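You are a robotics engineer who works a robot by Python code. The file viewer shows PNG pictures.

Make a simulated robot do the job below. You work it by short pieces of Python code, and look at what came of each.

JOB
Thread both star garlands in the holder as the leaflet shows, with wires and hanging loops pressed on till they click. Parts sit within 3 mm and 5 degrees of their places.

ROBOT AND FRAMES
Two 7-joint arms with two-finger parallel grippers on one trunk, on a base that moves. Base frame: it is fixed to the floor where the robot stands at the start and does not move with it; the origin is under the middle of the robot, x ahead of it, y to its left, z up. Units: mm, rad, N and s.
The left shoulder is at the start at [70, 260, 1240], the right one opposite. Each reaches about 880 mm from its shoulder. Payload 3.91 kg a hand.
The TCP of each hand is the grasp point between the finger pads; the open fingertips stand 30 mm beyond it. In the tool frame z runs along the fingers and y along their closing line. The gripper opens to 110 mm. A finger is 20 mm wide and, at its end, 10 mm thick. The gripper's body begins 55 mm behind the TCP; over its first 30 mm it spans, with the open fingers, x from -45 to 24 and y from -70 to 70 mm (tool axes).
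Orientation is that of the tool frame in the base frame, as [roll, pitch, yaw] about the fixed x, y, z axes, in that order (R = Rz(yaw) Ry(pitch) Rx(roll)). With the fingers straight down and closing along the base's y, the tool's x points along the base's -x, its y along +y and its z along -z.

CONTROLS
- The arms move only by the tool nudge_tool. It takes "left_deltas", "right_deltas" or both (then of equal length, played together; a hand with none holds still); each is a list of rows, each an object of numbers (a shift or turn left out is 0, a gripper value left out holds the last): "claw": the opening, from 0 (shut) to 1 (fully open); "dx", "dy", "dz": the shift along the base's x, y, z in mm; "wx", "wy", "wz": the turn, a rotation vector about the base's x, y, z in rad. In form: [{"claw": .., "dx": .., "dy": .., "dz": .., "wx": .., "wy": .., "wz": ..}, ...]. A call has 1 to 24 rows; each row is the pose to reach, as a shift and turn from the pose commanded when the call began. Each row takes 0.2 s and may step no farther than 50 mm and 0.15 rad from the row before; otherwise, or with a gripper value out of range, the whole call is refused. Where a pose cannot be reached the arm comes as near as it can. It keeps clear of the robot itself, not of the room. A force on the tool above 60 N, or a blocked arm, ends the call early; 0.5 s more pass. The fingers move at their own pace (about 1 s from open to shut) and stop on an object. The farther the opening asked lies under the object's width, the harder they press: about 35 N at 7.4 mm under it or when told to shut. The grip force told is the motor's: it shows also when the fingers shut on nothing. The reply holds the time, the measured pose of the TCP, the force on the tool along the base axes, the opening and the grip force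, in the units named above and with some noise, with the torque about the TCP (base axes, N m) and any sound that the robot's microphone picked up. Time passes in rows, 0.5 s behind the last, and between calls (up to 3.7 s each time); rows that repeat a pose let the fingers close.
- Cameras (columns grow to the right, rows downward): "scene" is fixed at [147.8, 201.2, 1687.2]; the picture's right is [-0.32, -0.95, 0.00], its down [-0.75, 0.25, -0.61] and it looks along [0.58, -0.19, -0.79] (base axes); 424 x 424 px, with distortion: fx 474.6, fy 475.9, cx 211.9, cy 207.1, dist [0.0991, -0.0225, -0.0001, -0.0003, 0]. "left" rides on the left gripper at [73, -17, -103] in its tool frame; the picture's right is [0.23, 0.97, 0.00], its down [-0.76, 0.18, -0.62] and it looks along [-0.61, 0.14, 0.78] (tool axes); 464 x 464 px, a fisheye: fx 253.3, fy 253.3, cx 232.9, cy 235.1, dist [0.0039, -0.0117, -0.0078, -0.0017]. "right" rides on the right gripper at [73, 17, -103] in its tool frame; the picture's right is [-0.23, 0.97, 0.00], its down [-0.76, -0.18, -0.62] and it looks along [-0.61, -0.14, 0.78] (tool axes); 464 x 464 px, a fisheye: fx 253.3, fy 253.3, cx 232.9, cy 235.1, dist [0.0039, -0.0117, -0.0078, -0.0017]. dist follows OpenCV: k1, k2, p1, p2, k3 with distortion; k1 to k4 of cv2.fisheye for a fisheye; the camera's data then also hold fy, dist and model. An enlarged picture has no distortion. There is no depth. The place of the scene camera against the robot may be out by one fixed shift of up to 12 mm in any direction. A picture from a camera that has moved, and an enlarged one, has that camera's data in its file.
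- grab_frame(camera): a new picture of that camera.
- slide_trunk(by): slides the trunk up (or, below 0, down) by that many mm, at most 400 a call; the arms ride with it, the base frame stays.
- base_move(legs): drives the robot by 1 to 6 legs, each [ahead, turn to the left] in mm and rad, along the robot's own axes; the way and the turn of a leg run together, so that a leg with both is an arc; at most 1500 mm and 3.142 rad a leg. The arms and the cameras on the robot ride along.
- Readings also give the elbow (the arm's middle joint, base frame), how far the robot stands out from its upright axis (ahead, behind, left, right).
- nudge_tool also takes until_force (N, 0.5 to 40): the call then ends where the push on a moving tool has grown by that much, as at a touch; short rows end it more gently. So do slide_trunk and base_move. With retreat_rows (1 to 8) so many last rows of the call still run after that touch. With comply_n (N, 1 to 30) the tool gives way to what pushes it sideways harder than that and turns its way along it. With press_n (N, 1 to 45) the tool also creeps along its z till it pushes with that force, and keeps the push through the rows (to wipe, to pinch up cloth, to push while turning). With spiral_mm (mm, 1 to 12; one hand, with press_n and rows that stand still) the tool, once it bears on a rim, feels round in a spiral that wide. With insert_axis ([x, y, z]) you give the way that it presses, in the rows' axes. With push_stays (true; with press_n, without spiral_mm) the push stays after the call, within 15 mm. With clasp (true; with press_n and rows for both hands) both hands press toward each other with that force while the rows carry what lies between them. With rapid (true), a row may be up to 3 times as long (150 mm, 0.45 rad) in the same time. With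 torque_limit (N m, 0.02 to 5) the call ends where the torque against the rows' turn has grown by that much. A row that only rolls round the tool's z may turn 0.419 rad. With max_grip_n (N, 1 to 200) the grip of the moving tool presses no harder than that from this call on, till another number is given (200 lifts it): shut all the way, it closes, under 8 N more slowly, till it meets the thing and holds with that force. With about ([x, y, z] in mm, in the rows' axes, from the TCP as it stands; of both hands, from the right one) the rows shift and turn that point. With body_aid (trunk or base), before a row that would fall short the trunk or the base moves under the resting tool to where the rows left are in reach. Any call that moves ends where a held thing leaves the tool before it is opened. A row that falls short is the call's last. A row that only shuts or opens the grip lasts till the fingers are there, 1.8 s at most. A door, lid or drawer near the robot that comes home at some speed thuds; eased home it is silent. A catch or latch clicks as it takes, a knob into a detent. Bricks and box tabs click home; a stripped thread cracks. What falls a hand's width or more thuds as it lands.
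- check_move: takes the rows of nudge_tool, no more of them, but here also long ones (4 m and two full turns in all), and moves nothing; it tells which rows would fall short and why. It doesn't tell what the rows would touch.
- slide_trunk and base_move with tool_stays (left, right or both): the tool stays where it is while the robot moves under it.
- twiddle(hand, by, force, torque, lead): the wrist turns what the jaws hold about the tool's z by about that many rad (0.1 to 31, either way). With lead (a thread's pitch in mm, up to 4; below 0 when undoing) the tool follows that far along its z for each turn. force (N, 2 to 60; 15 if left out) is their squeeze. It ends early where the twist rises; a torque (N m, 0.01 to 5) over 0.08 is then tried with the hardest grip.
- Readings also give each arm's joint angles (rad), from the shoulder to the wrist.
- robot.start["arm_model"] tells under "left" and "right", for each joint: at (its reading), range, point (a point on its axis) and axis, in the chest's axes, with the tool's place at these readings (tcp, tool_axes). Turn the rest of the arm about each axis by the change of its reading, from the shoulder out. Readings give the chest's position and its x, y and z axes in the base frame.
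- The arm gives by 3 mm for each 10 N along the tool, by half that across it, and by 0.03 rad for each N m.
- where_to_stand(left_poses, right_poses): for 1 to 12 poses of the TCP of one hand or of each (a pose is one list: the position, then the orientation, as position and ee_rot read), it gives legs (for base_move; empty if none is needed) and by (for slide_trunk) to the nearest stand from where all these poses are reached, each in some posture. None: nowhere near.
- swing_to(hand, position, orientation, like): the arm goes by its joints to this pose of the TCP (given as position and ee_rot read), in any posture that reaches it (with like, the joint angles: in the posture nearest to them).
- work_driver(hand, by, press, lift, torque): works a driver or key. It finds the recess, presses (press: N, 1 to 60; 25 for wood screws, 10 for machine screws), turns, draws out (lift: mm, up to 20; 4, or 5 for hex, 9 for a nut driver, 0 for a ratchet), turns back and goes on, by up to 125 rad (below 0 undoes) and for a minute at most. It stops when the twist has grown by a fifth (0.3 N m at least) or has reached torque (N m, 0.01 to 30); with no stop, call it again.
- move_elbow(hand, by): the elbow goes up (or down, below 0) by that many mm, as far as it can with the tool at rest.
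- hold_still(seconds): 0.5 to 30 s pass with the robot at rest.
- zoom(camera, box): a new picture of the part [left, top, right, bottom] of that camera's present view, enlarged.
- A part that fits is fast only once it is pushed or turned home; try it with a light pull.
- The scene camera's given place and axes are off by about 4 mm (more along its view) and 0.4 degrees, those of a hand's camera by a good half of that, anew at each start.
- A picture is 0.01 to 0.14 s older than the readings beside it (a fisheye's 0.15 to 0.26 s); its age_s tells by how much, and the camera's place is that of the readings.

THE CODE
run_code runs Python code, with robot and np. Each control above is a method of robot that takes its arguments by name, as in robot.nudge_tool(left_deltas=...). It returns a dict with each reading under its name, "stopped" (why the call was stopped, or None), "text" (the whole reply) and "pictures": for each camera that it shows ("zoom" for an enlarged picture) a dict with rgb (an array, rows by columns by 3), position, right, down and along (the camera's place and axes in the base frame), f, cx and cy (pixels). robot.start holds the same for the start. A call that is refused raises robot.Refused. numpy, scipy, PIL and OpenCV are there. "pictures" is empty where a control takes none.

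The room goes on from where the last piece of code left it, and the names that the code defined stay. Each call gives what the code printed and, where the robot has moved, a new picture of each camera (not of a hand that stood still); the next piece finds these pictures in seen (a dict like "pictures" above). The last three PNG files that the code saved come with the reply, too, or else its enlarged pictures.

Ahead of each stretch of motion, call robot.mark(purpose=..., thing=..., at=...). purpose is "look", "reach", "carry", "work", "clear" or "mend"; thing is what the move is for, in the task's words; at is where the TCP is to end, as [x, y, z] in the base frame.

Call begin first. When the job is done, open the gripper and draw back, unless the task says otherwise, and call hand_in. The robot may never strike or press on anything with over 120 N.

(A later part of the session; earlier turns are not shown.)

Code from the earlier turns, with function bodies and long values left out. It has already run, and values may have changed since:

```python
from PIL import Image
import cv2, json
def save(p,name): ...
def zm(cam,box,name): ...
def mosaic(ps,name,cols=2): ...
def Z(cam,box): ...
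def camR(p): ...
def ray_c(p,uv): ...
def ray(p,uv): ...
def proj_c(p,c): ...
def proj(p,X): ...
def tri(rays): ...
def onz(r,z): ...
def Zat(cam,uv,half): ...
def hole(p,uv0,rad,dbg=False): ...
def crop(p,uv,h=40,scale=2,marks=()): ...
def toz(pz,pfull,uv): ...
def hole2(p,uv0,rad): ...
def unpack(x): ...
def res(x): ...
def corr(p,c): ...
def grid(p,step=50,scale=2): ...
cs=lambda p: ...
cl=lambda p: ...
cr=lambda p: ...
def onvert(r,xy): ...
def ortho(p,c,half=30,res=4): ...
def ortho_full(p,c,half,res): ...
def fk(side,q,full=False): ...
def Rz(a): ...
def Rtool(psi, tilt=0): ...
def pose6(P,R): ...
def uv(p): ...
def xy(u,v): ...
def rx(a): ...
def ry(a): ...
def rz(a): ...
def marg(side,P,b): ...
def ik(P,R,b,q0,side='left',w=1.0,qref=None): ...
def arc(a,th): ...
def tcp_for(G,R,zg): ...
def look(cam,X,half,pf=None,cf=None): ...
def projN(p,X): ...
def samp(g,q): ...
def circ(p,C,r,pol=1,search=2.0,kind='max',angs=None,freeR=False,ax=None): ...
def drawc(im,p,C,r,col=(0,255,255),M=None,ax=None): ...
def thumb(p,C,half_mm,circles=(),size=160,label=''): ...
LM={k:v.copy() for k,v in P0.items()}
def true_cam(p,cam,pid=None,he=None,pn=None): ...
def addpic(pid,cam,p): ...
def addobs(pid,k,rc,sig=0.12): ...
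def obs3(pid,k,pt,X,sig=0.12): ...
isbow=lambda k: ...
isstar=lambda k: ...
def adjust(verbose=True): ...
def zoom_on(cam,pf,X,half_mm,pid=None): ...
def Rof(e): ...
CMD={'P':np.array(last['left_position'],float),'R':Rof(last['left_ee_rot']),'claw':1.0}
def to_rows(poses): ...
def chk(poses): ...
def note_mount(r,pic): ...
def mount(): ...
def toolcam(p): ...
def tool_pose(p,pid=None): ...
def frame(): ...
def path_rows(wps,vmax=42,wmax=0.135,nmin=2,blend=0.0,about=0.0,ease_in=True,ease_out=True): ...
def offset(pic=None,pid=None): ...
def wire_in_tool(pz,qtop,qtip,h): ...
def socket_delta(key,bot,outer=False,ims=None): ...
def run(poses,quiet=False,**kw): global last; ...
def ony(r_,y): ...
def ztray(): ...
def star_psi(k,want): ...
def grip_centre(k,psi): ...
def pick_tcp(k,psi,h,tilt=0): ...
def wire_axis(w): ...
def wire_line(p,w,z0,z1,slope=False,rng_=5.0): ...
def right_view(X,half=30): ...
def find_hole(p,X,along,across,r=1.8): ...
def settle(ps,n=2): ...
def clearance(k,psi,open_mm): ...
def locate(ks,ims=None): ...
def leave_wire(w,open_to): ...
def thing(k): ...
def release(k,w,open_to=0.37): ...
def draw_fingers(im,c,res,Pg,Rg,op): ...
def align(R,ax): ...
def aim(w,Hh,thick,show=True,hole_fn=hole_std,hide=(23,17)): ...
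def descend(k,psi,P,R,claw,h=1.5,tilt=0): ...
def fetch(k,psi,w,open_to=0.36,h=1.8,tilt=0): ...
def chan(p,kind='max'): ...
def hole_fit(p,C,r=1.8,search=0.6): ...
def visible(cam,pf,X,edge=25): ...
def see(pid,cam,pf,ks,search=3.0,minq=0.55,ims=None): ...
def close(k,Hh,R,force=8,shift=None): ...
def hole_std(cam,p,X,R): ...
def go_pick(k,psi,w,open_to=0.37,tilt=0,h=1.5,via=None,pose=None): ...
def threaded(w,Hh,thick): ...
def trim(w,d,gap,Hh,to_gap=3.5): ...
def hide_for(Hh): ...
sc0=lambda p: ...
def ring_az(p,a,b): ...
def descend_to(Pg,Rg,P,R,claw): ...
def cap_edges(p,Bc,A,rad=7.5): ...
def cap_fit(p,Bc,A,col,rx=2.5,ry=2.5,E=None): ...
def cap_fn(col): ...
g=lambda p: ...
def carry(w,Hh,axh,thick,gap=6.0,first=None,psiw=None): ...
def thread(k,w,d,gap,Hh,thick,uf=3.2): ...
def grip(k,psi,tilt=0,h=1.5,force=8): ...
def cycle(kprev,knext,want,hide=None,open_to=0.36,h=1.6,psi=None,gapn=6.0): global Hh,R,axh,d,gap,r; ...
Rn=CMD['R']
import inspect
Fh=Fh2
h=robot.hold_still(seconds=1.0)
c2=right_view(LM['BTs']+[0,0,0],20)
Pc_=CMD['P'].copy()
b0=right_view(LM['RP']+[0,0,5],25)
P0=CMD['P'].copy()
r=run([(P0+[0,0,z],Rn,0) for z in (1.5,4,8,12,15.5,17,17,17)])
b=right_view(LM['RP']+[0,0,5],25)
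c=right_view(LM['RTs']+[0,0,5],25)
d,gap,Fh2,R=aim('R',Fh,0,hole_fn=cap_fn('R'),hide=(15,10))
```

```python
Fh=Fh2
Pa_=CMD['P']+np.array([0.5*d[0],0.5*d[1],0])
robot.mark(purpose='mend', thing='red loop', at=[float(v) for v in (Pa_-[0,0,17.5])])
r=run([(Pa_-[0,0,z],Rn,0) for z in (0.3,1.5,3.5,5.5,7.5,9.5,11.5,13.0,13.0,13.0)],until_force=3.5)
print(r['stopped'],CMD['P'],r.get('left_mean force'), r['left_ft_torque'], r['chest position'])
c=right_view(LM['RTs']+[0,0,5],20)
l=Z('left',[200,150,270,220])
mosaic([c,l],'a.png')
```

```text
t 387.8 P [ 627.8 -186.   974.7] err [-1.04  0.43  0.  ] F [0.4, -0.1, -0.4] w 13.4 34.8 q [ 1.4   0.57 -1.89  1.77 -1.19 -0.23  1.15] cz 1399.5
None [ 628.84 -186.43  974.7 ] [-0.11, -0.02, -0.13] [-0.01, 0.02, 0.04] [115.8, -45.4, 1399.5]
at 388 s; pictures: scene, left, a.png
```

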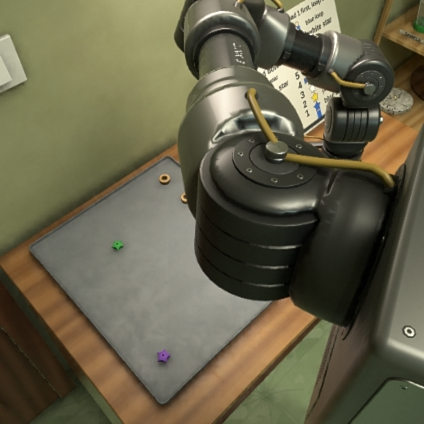

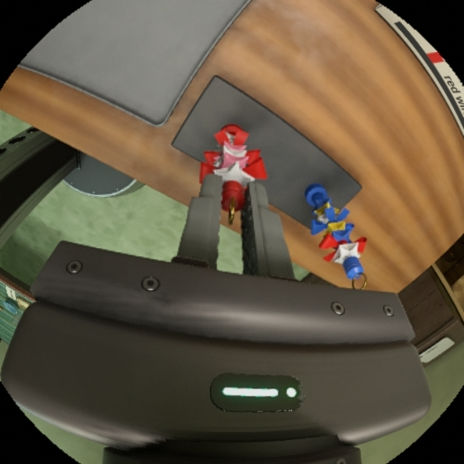

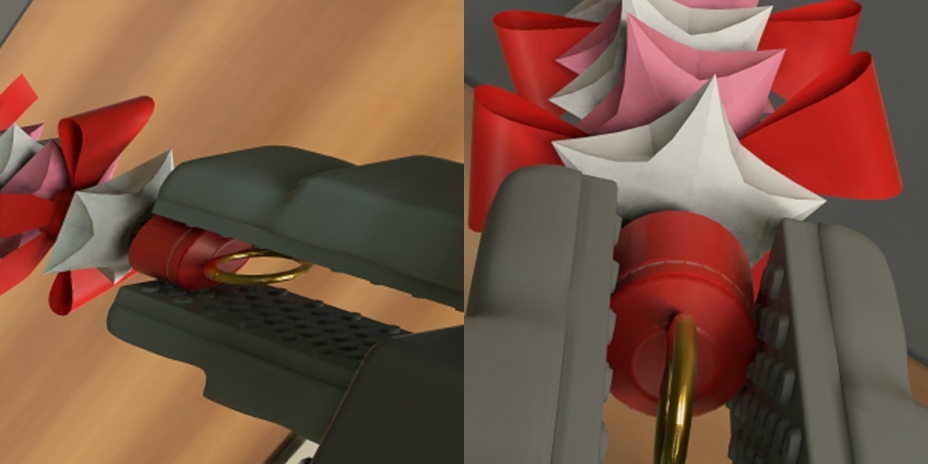

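```python
Pa2=CMD['P'].copy()
r=run([(Pa2-[0,0,z],Rn,0) for z in np.arange(1.2,17,1.2)],until_force=20)
print(r['stopped'],CMD['P'],r['chest position'],r['left_ft_torque'])
h=robot.hold_still(seconds=1.0)
print({k:h[k] for k in h if k.startswith('left_') and ('force' in k or 'position' in k or 'torque' in k or 'rot' in k)}, h.get('chest position'), h.get('heard'))
```

```text
t 390.7 P [ 629.  -188.4  969.6] err [ 0.16 -1.97 11.7 ] F [-0.9, -0.1, 1.6] w 13.4 34.6 q [ 1.39  0.57 -1.89  1.75 -1.19 -0.23  1.13] cz 1399.2
    ['heard: snap', "stopped in row 12 (left hand): the force on the tool changed by as much as was asked; the commanded pose now lies on the row's line, as far along as the tool got"]
stopped in row 12 (left hand): the force on the tool changed by as much as was asked; the commanded pose now lies on the row's line, as far along as the tool got [ 628.84 -186.43  969.6 ] [115.5, -45.5, 1399.2] [-0.01, 0.08, 0.01]
{'left_position': [629.8, -187.1, 971.0], 'left_ee_rot': [3.137, -0.007, 0.799], 'left_wrist_force': [-0.6, -0.9, 0.0], 'left_mean force': [-0.77, -0.78, 0.97], 'left_ft_torque': [0.03, 0.07, 0.04], 'left_finger_force': 34.9} [115.7, -45.8, 1399.5] None
at 392 s; pictures: scene, left
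```

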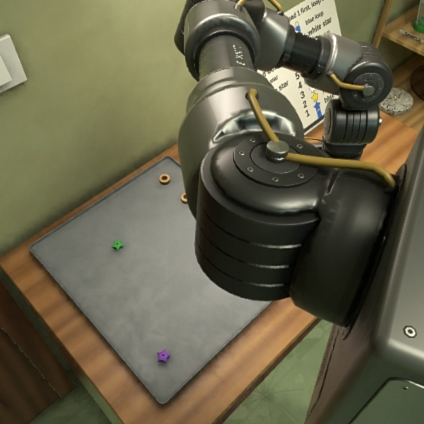

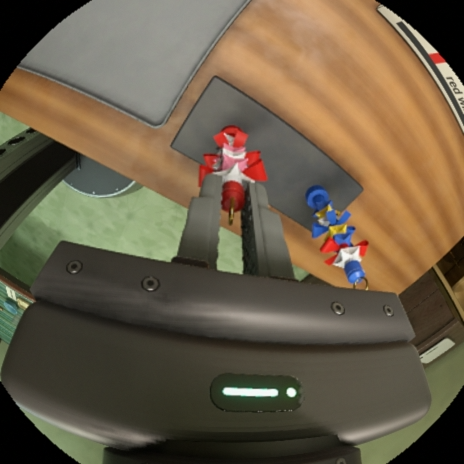

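```python
Pc_=CMD['P'].copy()
robot.mark(purpose='work', thing='red loop', at=[float(v) for v in (Pc_+[0,0,1.5])])
r=run([(Pc_,Rn,0)]*3,max_grip_n=1.5)
print(r.get('left_mean force'), r['left_ft_torque'], r['chest position'], r['left_grip_width'], r['left_finger_force'], r.get('heard'))
```

```text
t 392.6 P [ 629.5 -187.   970.9] err [ 0.66 -0.57  1.3 ] F [0.2, -1.2, 2.6] w 14.5 4.0 q [ 1.38  0.57 -1.89  1.76 -1.19 -0.24  1.14] cz 1399.5
[-0.08, -0.75, 1.99] [-0.06, -0.01, 0.0] [115.4, -45.7, 1399.5] 14.5 4.0 None
at 393 s; pictures: scene
```

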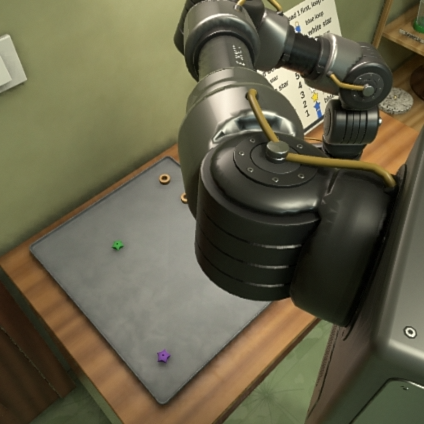

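```python
r=run([(Pc_+[0,0,z],Rn,0) for z in (0.15,0.3,0.45,0.6,0.75,0.9,0.9,0.9,0.9,0.9)])
print(r.get('left_mean force'), r['left_ft_torque'], r['chest position'], r['left_grip_width'], r['left_finger_force'], r.get('heard'))
```

```text
t 394.7 P [ 627.4 -188.3  971.2] err [-1.44 -1.87  0.7 ] F [0.4, 0.2, 0.9] w 14.6 2.2 q [ 1.39  0.56 -1.89  1.76 -1.19 -0.24  1.14] cz 1399.5
    ['heard: pop']
[0.25, 0.7, 0.22] [0.03, -0.04, 0.0] [115.7, -45.4, 1399.5] 14.6 2.2 pop
at 395 s; pictures: scene
```

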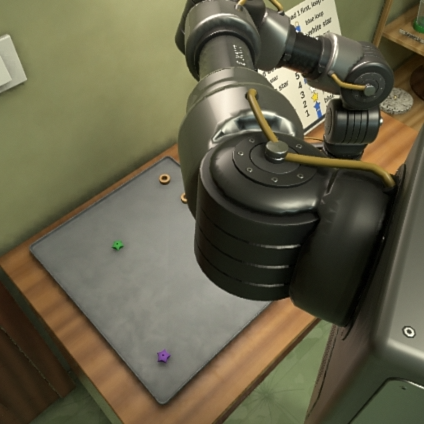

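```python
c=right_view(LM['RTs']+[0,0,2],12)
c2=right_view(LM['BTs']+[0,0,2],12)
l=Z('left',[205,165,262,222])
l2=Z('left',[322,238,379,295])
mosaic([c,c2,l,l2],'a.png')
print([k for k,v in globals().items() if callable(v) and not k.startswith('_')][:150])
```

```text
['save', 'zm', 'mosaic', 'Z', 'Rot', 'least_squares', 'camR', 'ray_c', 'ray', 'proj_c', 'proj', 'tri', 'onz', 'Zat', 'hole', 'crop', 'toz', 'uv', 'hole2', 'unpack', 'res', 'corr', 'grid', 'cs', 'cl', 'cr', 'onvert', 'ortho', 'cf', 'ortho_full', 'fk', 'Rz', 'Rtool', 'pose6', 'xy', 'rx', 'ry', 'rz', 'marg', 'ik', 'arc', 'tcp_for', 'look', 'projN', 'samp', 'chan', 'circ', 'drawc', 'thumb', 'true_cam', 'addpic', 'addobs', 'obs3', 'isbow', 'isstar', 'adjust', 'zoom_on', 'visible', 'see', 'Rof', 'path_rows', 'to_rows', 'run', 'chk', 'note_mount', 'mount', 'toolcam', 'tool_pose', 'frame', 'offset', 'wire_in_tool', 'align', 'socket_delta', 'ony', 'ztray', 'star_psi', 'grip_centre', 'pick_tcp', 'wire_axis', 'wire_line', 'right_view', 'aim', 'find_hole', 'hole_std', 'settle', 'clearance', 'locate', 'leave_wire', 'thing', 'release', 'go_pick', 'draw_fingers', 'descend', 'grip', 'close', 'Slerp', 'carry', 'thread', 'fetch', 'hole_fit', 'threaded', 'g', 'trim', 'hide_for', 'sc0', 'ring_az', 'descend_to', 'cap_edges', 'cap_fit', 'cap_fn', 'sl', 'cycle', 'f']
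at 395 s; pictures: a.png
```

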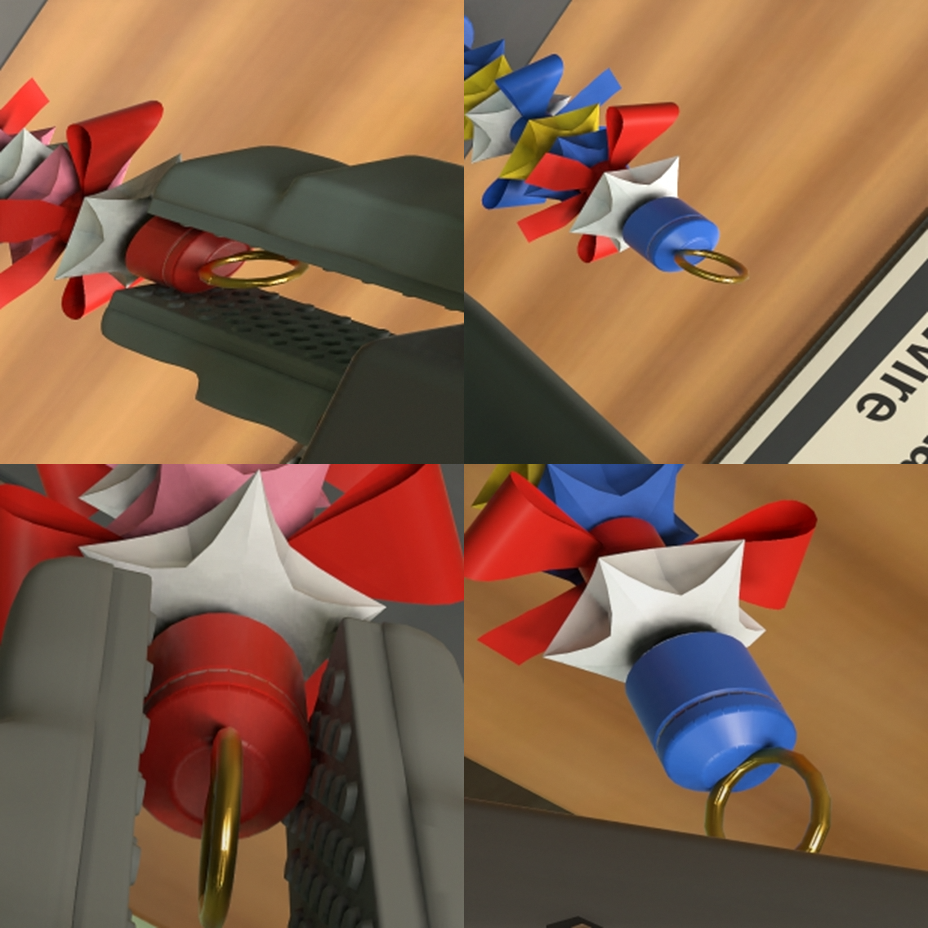

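```python
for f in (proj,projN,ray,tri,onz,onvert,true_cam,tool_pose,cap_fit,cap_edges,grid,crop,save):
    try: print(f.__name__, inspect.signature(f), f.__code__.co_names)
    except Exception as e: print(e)
print(c.keys())
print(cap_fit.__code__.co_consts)
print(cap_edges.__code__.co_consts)
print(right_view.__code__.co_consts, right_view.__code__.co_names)
```

```text
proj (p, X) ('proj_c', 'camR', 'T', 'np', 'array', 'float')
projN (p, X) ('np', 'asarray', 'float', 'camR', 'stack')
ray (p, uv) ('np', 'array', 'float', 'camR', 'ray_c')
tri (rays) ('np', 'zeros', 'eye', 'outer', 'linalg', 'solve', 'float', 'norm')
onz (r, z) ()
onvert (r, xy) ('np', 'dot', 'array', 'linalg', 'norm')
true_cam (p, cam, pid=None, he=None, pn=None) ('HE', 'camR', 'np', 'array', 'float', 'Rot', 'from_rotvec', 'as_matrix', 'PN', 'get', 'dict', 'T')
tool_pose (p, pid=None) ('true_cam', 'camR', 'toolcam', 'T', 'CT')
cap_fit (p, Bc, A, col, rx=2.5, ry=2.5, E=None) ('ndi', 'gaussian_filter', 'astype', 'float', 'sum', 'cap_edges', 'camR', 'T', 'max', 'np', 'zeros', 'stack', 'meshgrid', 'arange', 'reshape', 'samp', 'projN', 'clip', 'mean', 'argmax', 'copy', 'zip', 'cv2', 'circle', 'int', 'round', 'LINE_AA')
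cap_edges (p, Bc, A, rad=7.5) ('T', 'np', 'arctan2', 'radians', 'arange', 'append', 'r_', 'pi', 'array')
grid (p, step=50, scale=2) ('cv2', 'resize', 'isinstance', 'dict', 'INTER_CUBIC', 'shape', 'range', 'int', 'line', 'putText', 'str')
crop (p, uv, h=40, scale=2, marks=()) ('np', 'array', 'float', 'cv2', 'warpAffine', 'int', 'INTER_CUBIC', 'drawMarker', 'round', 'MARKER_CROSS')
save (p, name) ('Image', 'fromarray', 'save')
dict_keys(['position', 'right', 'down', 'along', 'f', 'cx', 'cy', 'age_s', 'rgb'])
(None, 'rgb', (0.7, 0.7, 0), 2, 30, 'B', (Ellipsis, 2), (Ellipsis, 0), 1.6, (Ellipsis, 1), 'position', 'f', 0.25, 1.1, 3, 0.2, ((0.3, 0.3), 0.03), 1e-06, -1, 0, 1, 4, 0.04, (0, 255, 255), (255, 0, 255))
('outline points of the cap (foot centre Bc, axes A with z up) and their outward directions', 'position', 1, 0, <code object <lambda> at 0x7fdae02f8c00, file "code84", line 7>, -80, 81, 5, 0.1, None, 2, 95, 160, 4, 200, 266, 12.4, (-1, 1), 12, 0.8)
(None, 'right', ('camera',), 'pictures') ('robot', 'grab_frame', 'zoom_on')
at 395 s; pictures: none, as the robot has not moved
```

```python
P0=CMD['P'].copy()
robot.mark(purpose='mend', thing='red loop', at=[float(v) for v in (P0+[0,0,17])])
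r=run([(P0+[0,0,z],Rn,0) for z in (0,0,0,1.5,4,8,12,15.5,17,17,17)],max_grip_n=200)
print(r['left_mean force'], r['left_ee_rot'], r['left_ft_torque'], r['chest position'], r.get('heard'))
b=right_view(LM['RP']+[0,0,5],25)
c=right_view(LM['RTs']+[0,0,5],25)
d,gap,Fh2,R=aim('R',Fh,0,hole_fn=cap_fn('R'),hide=(15,10))
print(d,gap,Fh,Fh2)
mosaic([b0,b,c],'a.png')
```

```text
t 397.0 P [ 627.3 -186.9  985.8] err [-1.54 -0.47 -1.7 ] F [-0.5, 0.0, -0.3] w 13.6 34.8 q [ 1.41  0.58 -1.87  1.79 -1.22 -0.22  1.17] cz 1399.5
[-0.21, 0.1, -0.08] [3.137, -0.005, 0.802] [0.01, 0.0, 0.0] [115.7, -45.5, 1399.5] None
aim [ 0.45 -0.99] gap 5.8 Hh [-1.75 -0.17 34.  ] ['left wire 0.34 off -0.9 slope 0.000 len 3 hole 0.15', 'right wire 0.90 off -1.7 slope 0.000 len 5 hole 0.12']
[ 0.45 -0.99] 5.779494417600176 [-1.21 -0.34 34.  ] [-1.75 -0.17 34.  ]
at 397 s; pictures: scene, left, aim.png, a.png
```

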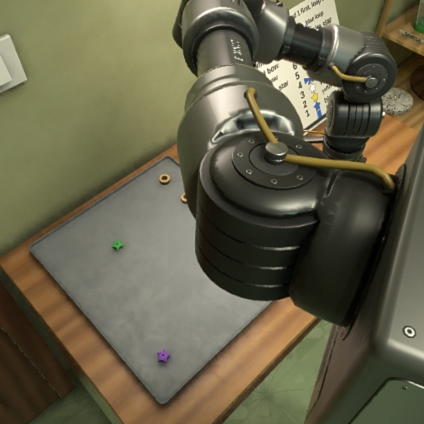

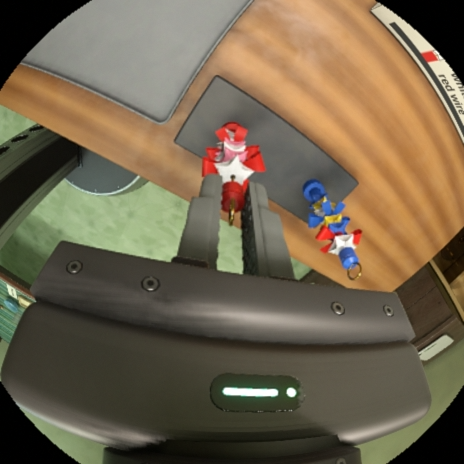

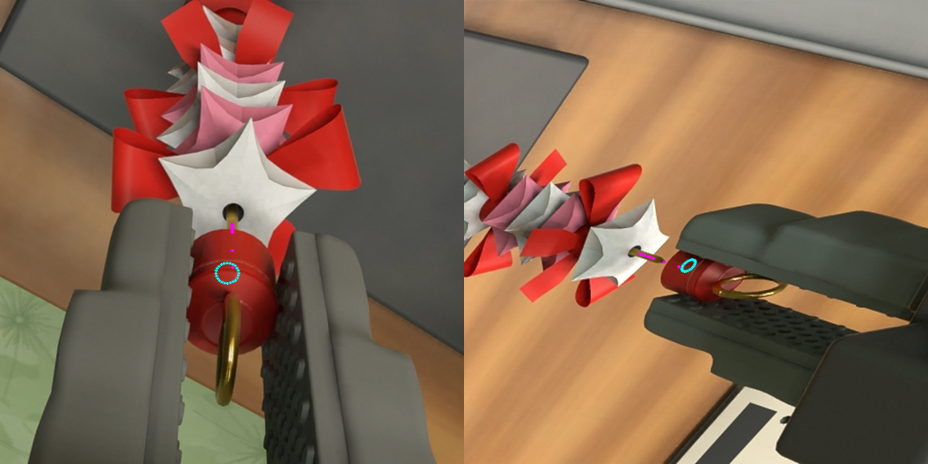

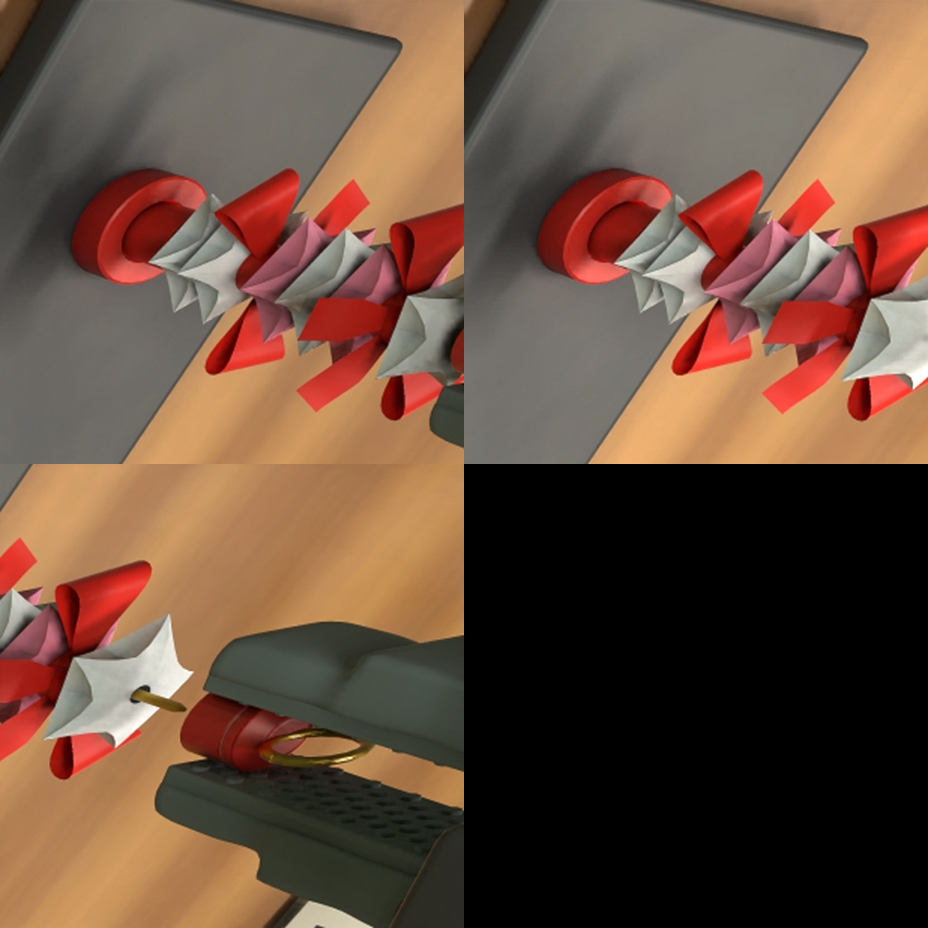

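```python
Fh=Fh2
Pa_=CMD['P']+np.array([0.4*d[0],0.4*d[1],0])
robot.mark(purpose='mend', thing='red loop', at=[float(v) for v in (Pa_-[0,0,17.5])])
r=run([(Pa_-[0,0,z],Rn,0) for z in (0.3,1.5,3.5,5.5,7.5,9.5,11.5,13.0,13.0,13.0)],until_force=3.5)
print(r['stopped'],CMD['P'],r.get('left_mean force'), r['left_ft_torque'], r['chest position'])
if r['stopped'] is None and np.hypot(*r['left_mean force'][:2])<1.2:
    Pa2=CMD['P'].copy()
    zs=[1.2,2.4,3.6]+list(np.arange(4.4,20,0.8))
    r=run([(Pa2-[0,0,z],Rn,0) for z in zs[:24]],until_force=25)
    print(r['stopped'],CMD['P'],r['chest position'],r['left_ft_torque'])
    h=robot.hold_still(seconds=1.0)
    print({k:h[k] for k in h if k.startswith('left_') and ('force' in k or 'position' in k or 'torque' in k or 'rot' in k)}, h.get('chest position'), h.get('heard'))
c=right_view(LM['RTs']+[0,0,2],12)
l=Z('left',[205,165,262,222])
mosaic([c,l],'a.png')
```

```text
t 399.2 P [ 629.  -186.9  974.6] err [-0.02 -0.07  0.1 ] F [0.0, 0.4, -0.6] w 13.6 35.0 q [ 1.39  0.57 -1.88  1.77 -1.2  -0.23  1.14] cz 1399.5
None [ 629.02 -186.83  974.5 ] [-0.54, 0.27, 0.08] [-0.02, 0.0, 0.04] [115.7, -45.5, 1399.5]
t 404.1 P [ 627.8 -189.   964. ] err [-1.22 -2.17  9.1 ] F [0.7, 1.8, 21.5] w 13.8 35.1 q [ 1.36  0.56 -1.88  1.73 -1.18 -0.25  1.11] cz 1398.3
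    ['heard: snap']
None [ 629.02 -186.83  954.9 ] [113.5, -44.3, 1398.3] [0.04, 0.03, 0.02]
{'left_position': [627.8, -189.1, 963.9], 'left_ee_rot': [3.132, -0.005, 0.799], 'left_wrist_force': [0.0, 1.7, 20.8], 'left_mean force': [0.0, 1.79, 21.44], 'left_ft_torque': [0.07, 0.0, -0.02], 'left_finger_force': 35.1} [113.5, -44.4, 1398.3] None
at 405 s; pictures: scene, left, a.png
```

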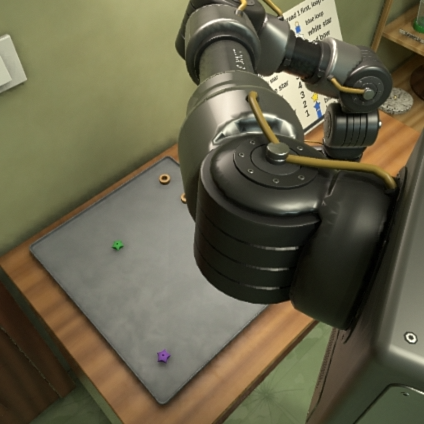

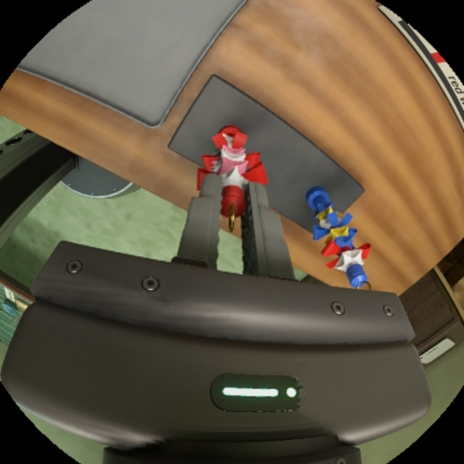

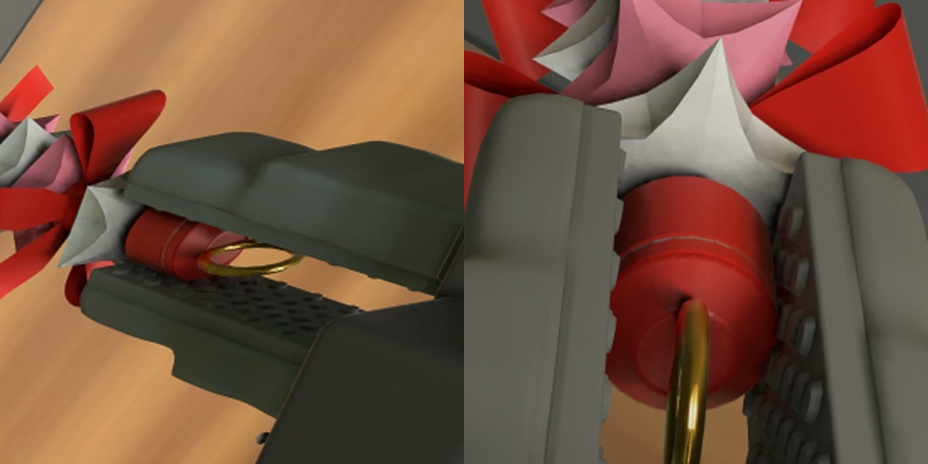

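```python
Pd=CMD['P'].copy()
robot.mark(purpose='work', thing='red loop', at=[float(v) for v in (Pd+[0,0,10.5])])
r=run([(Pd+[0,0,z],Rn,0) for z in (1.5,3.5,5.5,7,8,8.4,8.4,8.4,8.4,8.4)])
print(r.get('left_mean force'), r['left_ft_torque'], r['chest position'], r['left_grip_width'], r['left_finger_force'], r.get('heard'), CMD['P'])
c=right_view(LM['RTs']+[0,0,2],12)
l=Z('left',[200,155,267,222])
mosaic([c,l],'a.png')
```

```text
t 407.2 P [ 629.1 -188.1  964. ] err [ 0.08 -1.27  0.7 ] F [-0.5, -1.7, 2.4] w 13.7 34.9 q [ 1.36  0.57 -1.88  1.74 -1.19 -0.25  1.12] cz 1399.4
[-0.81, -0.95, 2.26] [-0.06, 0.0, 0.03] [116.4, -45.6, 1399.4] 13.7 34.9 None [ 629.02 -186.83  963.3 ]
at 407 s; pictures: scene, a.png
```

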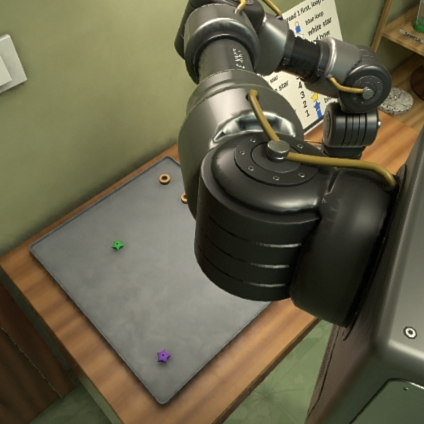

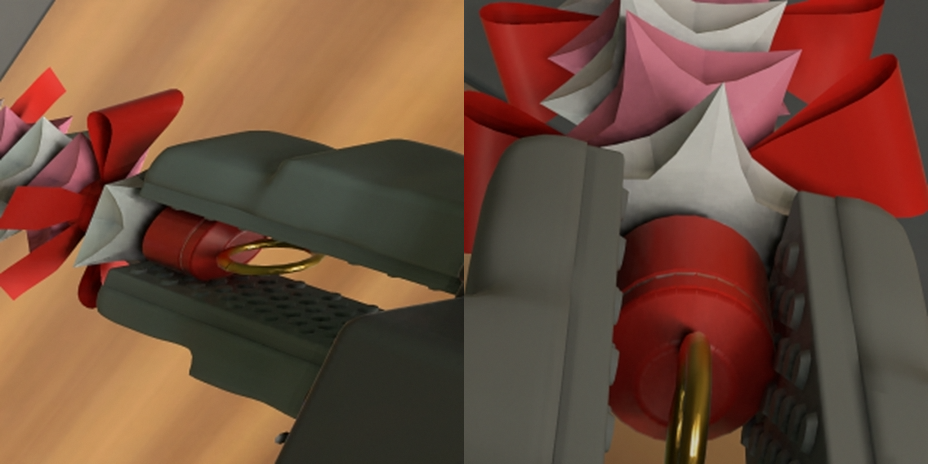

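```python
Pe=CMD['P'].copy()
r=run([(Pe+[0,0,z],Rn,0) for z in (0.2,0.4,0.6,0.8,1.0,1.15,1.3,1.3,1.3,1.3,1.3)])
print(r.get('left_mean force'), r['left_ft_torque'], r['chest position'], r['left_grip_width'], r['left_finger_force'], r.get('heard'), CMD['P'])
```

```text
t 409.5 P [ 629.1 -188.7  964.5] err [ 0.08 -1.87 -0.1 ] F [-0.3, 0.6, 1.3] w 13.7 34.7 q [ 1.37  0.56 -1.88  1.74 -1.19 -0.24  1.12] cz 1399.4
    ['heard: pop']
[-0.12, -0.05, 0.41] [-0.02, -0.03, -0.01] [116.8, -45.4, 1399.4] 13.7 34.7 pop [ 629.02 -186.83  964.6 ]
at 410 s; pictures: scene
```

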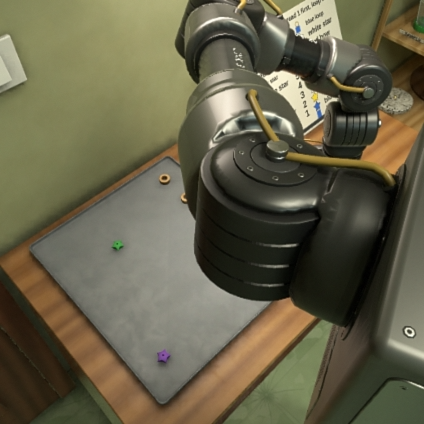

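```python
P0=CMD['P'].copy()
Fh=np.array([Fh[0],Fh[1],27.7])
robot.mark(purpose='mend', thing='red loop', at=[float(v) for v in (P0+[0,0,18])])
r=run([(P0+[0,0,z],Rn,0) for z in (1.5,4,8,12.5,16.5,18,18,18)])
print(r['left_mean force'], r['left_ee_rot'], r['left_ft_torque'], r['chest position'], r.get('heard'))
b=right_view(LM['RP']+[0,0,5],25)
c=right_view(LM['RTs']+[0,0,5],25)
d,gap,Fh2,R=aim('R',Fh,0,hole_fn=cap_fn('R'),hide=(15,10))
print(d,gap,Fh,Fh2)
l=Z('left',[200,150,267,217])
mosaic([b0,b,c,l],'a.png')
```

```text
t 411.2 P [ 628.4 -188.1  983.2] err [-0.62 -1.27  0.6 ] F [0.1, -0.7, 0.5] w 13.7 34.8 q [ 1.4   0.57 -1.86  1.78 -1.23 -0.23  1.16] cz 1399.4
[-0.2, -0.33, -0.15] [3.136, -0.004, 0.797] [-0.02, 0.02, 0.02] [116.9, -45.4, 1399.4] None
aim [ 1.2 -0.4] gap 9.0 Hh [-0.98 -0.4  27.7 ] ['left wire 0.45 off -1.2 slope 0.000 len 3 hole 0.14', 'right wire 0.81 off 0.8 slope 0.000 len 5 hole 0.12']
[ 1.2 -0.4] 9.00102954200986 [-1.75 -0.17 27.7 ] [-0.98 -0.4  27.7 ]
at 411 s; pictures: scene, left, aim.png, a.png
```

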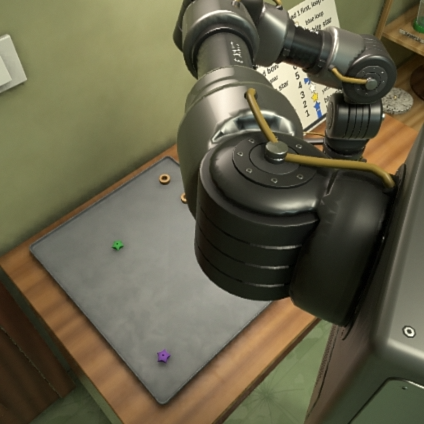

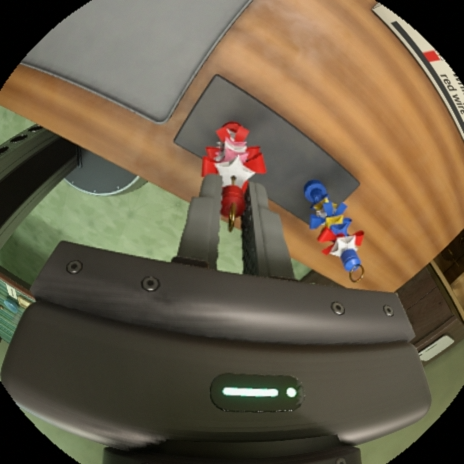

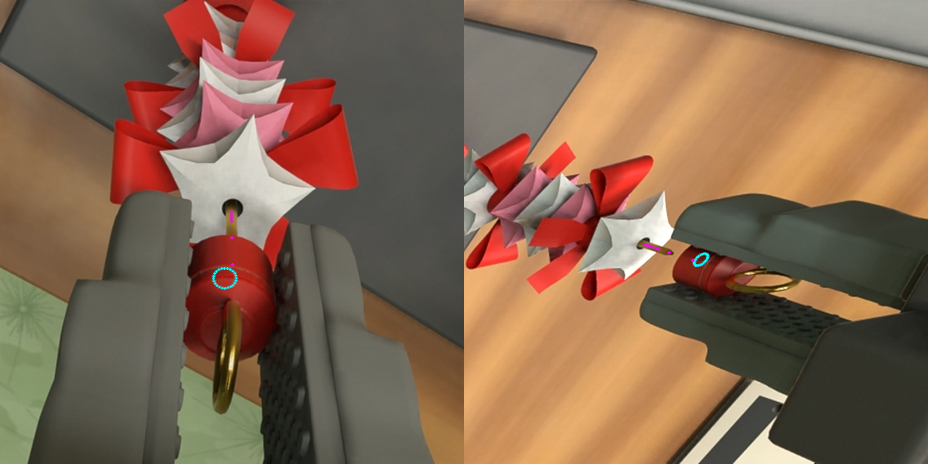

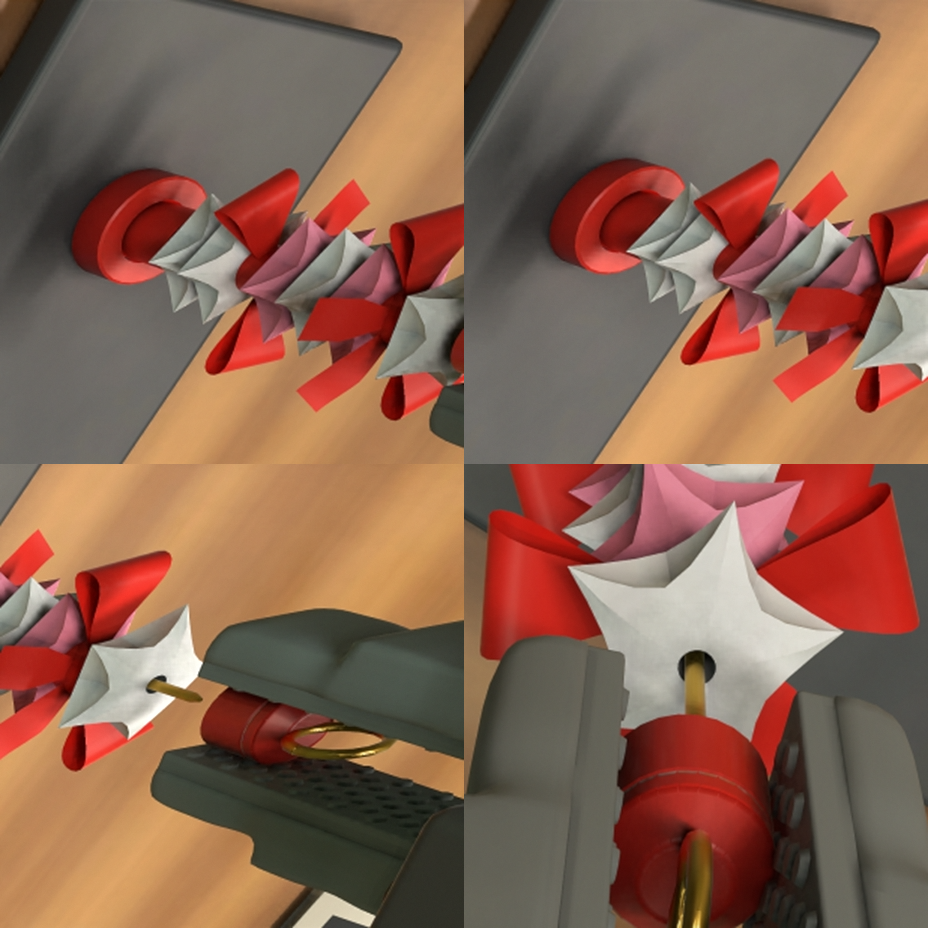

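```python
Fh=Fh2
Pa_=CMD['P']+np.array([0.35*d[0],0.35*d[1],0])
robot.mark(purpose='mend', thing='red loop', at=[float(v) for v in (Pa_-[0,0,18.5])])
r=run([(Pa_-[0,0,z],Rn,0) for z in (0.3,2,4.5,7,9.5,12,14,15.5,16.5,16.5,16.5)],until_force=3.5)
print(r['stopped'],CMD['P'],r.get('left_mean force'), r['left_ft_torque'], r['chest position'], r.get('heard'))
log=[]
if r['stopped'] is None and np.hypot(*r['left_mean force'][:2])<1.5:
    for i in range(10):
        P=CMD['P']-[0,0,1.0]
        r=run([(P,Rn,0)]*2,quiet=True)
        F=r.get('left_mean force') or r['left_wrist_force']
        print(round(P[2],2), r['left_position'], F, r['left_wrist_force'], r['chest position'], r.get('heard'))
        if r.get('heard') or r['left_wrist_force'][2]>18: break
```

```text
t 413.6 P [ 628.9 -188.8  965.6] err [-0.54 -1.83 -0.5 ] F [0.6, -0.4, -1.0] w 13.7 35.6 q [ 1.36  0.57 -1.87  1.75 -1.2  -0.25  1.13] cz 1399.4
None [ 629.44 -186.97  966.1 ] [-0.1, -0.36, -0.28] [-0.01, -0.03, 0.0] [116.9, -45.5, 1399.4] None
965.1 [628.5, -187.1, 965.6] [-0.5, -0.4, 0.3] [-0.5, -0.4, 0.3] [116.9, -45.4, 1399.4] None
964.1 [628.6, -187.3, 965.4] [-0.4, 0.8, 1.8] [-0.4, 0.8, 1.8] [116.6, -45.3, 1399.4] None
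963.1 [628.1, -187.2, 965.4] [1.4, 0.1, 2.4] [1.4, 0.1, 2.4] [116.7, -45.3, 1399.4] None
962.1 [627.7, -188.2, 964.9] [0.9, 0.7, 5.8] [0.9, 0.7, 5.8] [116.6, -45.1, 1399.5] snap
at 416 s; pictures: scene, left
```

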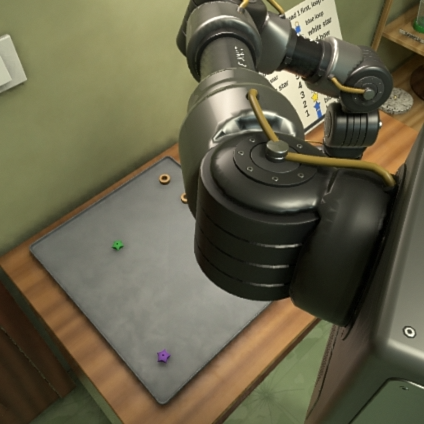

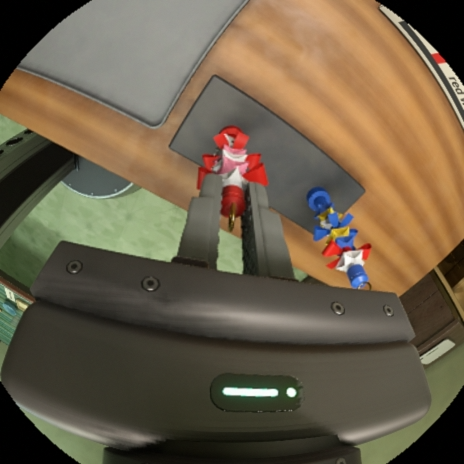

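```python
Pf=CMD['P'].copy()
robot.mark(purpose='work', thing='red loop', at=[float(v) for v in (Pf+[0,0,3.2])])
r=run([(Pf+[0,0,z],Rn,0) for z in (0.6,1.2,1.6,1.8,1.8,1.8,1.8,1.8)],quiet=True)
print(round(CMD['P'][2],2), r['left_position'], r.get('left_mean force'), r['chest position'], r.get('heard'))
for i in range(8):
    if r.get('heard') or r['left_mean force'][2]<-1.0: break
    P=CMD['P']+[0,0,0.2]
    r=run([(P,Rn,0)]*6,quiet=True)
    print(round(P[2],2), r['left_position'], r.get('left_mean force'), r['chest position'], r.get('heard'))
```

```text
963.9 [628.1, -187.4, 965.0] [0.01, -1.38, 0.82] [116.8, -45.7, 1399.4] None
964.1 [628.3, -187.3, 964.9] [-0.18, -1.73, 0.61] [116.8, -45.7, 1399.4] None
964.3 [628.2, -187.2, 965.0] [-0.1, -1.63, 0.3] [116.8, -45.7, 1399.4] None
964.5 [629.0, -187.3, 965.4] [0.27, -0.4, 0.99] [116.8, -45.4, 1399.4] pop
at 422 s; pictures: scene
```

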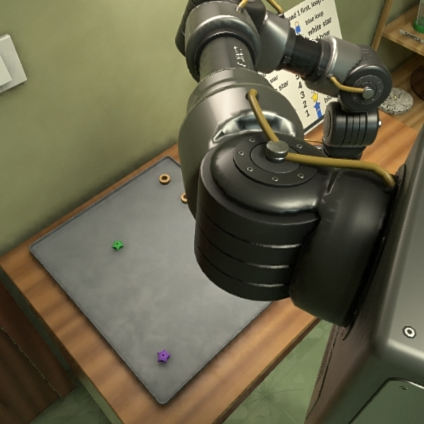

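```python
xyR=LM['RTs'][:2]
for nm,uvp in (('hole',(156,220)),('tip',(202,235))):
    print(nm, onvert(ray(c,uvp),xyR))
print('left hole', onvert(ray(l,(697-464,665-464)),xyR))
sv=dict(c=c,l=l)
def Zr(X,half):
    p=robot.grab_frame(camera='right')['pictures']['right']
    return p
p=robot.grab_frame(camera='right')['pictures']['right']
print(p['position'])
a1=right_view(LM['RP']+[0,0,50],45)
a2=right_view(LM['BP']+[0,0,50],45)
def ticks(p,xy):
    im=np.ascontiguousarray(p['rgb']).copy()
    im=cv2.resize(im,None,fx=2,fy=2,interpolation=cv2.INTER_CUBIC)
    for z in range(830,975,10):
        u=np.array(proj(p,[xy[0],xy[1],z]))[:2]*2+0.5
        cv2.circle(im,(int(u[0]),int(u[1])),2,(0,255,0),-1)
        cv2.putText(im,str(z),(int(u[0])-10,int(u[1])-8),cv2.FONT_HERSHEY_SIMPLEX,0.35,(0,255,255),1)
    return im
Image.fromarray(np.hstack([ticks(a1,xyR),ticks(a2,LM['BTs'][:2])])).save('a.png')
```

```text
hole (np.float64(936.0501371477123), np.float64(0.9577812080762556))
tip (np.float64(948.088549572506), np.float64(0.9580097488358928))
left hole (np.float64(933.0510983778764), np.float64(0.6831800417215935))
[ 249.4 -326.6 1334.7]
at 422 s; pictures: a.png
```

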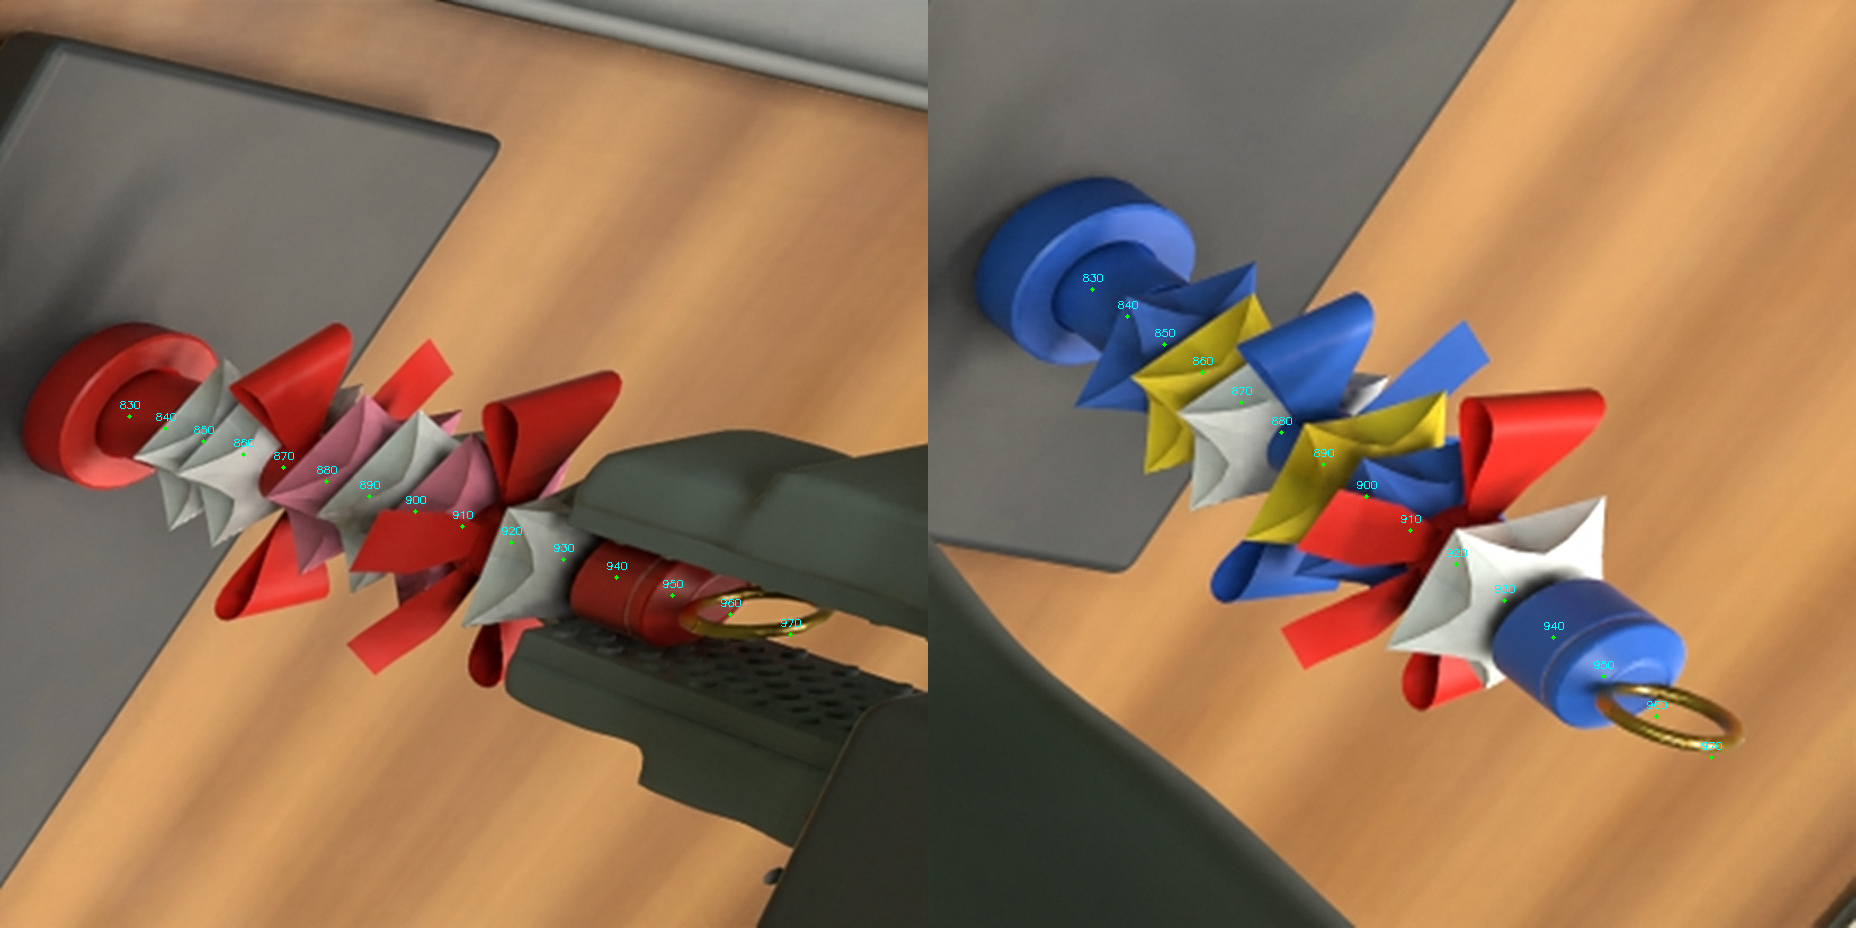

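```python
P0=CMD['P'].copy()
Pn=P0+[0,-0.6,0]
robot.mark(purpose='mend', thing='red loop', at=[float(v) for v in (Pn-[0,0,1])])
r=run([(P0+[0,0,z],Rn,0) for z in (1.5,4,8,12,14.5)]+[(Pn+[0,0,15],Rn,0)]*2)
d,gap,Fh2,R=aim('R',Fh,0,hole_fn=cap_fn('R'),hide=(15,10))
print(d,gap,Fh,Fh2)
```

```text
t 423.0 P [ 628.  -189.1  980.8] err [-1.44 -1.53  1.3 ] F [-0.8, 0.3, -0.4] w 13.7 35.7 q [ 1.4   0.57 -1.88  1.78 -1.21 -0.22  1.16] cz 1399.4
aim [1.2  0.27] gap 5.9 Hh [-1.04 -0.32 27.7 ] ['left wire 0.58 off -0.0 slope 0.000 len 3 hole 0.14', 'right wire 0.77 off 1.0 slope 0.000 len 5 hole 0.12']
[1.2  0.27] 5.871166812005754 [-0.98 -0.4  27.7 ] [-1.04 -0.32 27.7 ]
at 423 s; pictures: scene, left, aim.png
```

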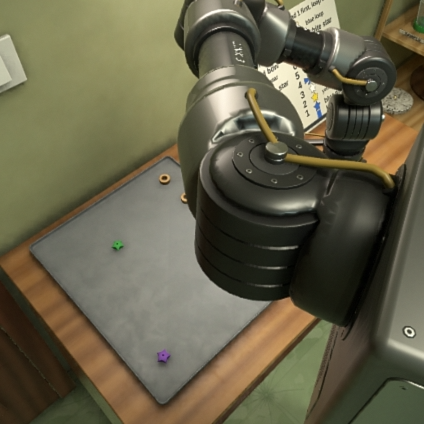

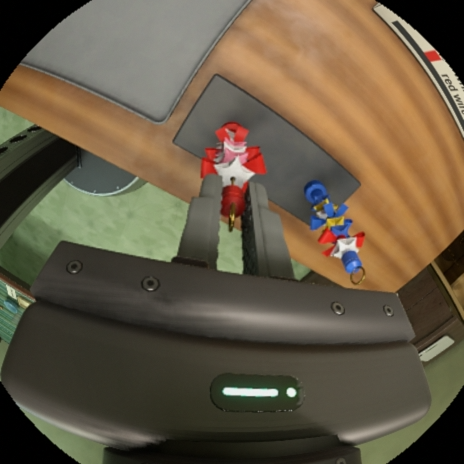

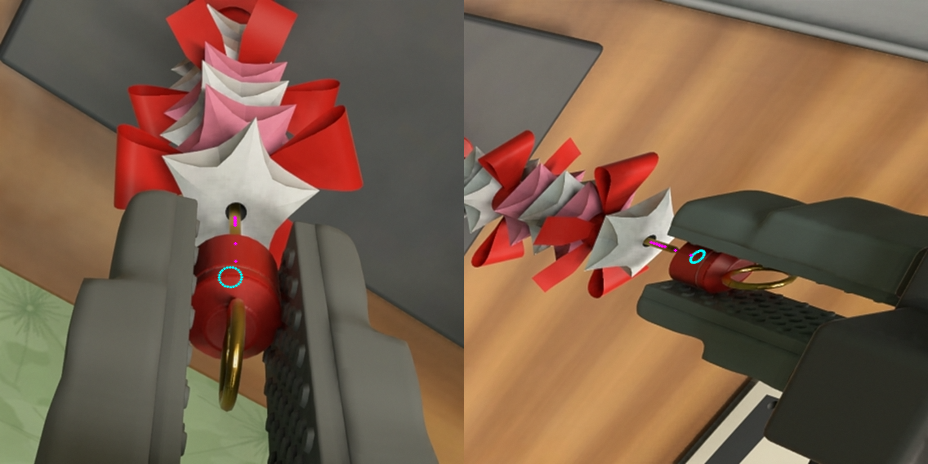

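```python
Pa_=CMD['P']+np.array([0.2*d[0],0.2*d[1],0])
robot.mark(purpose='mend', thing='red loop', at=[float(v) for v in (Pa_-[0,0,16])])
r=run([(Pa_-[0,0,z],Rn,0) for z in (0.3,2,4.5,7,9.5,11.5,13,13.5,13.5,13.5)],until_force=3.5)
print(r['stopped'],CMD['P'],r.get('left_mean force'), r['left_ft_torque'], r['chest position'], r.get('heard'))
if r['stopped'] is None and np.hypot(*r['left_mean force'][:2])<1.5:
    P=CMD['P'].copy()
    zs=[965,964,963,962,961,960.5,960.5,960.5,961.5,962.5,963,963,963,963,963,963]
    r=run([(np.r_[P[:2],z],Rn,0) for z in zs])
    print(CMD['P'],r.get('left_mean force'), r['left_ft_torque'], r['chest position'], r.get('heard'))
```

```text
t 425.2 P [ 628.7 -188.2  966.4] err [-0.98 -0.68  0.4 ] F [-0.2, 0.3, 0.6] w 13.7 35.3 q [ 1.38  0.56 -1.89  1.74 -1.19 -0.24  1.13] cz 1399.4
None [ 629.68 -187.52  966.  ] [0.27, 0.64, -0.19] [-0.02, 0.0, 0.0] [116.9, -45.3, 1399.4] None
t 428.5 P [ 629.  -187.9  962.9] err [-0.68 -0.38 -0.1 ] F [0.2, -0.5, 2.5] w 13.7 35.3 q [ 1.37  0.56 -1.89  1.74 -1.18 -0.24  1.12] cz 1399.4
    ['heard: snap']
[ 629.68 -187.52  963.  ] [-0.16, 0.0, 2.76] [0.01, -0.02, -0.05] [116.5, -45.3, 1399.4] snap
at 429 s; pictures: scene, left
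```

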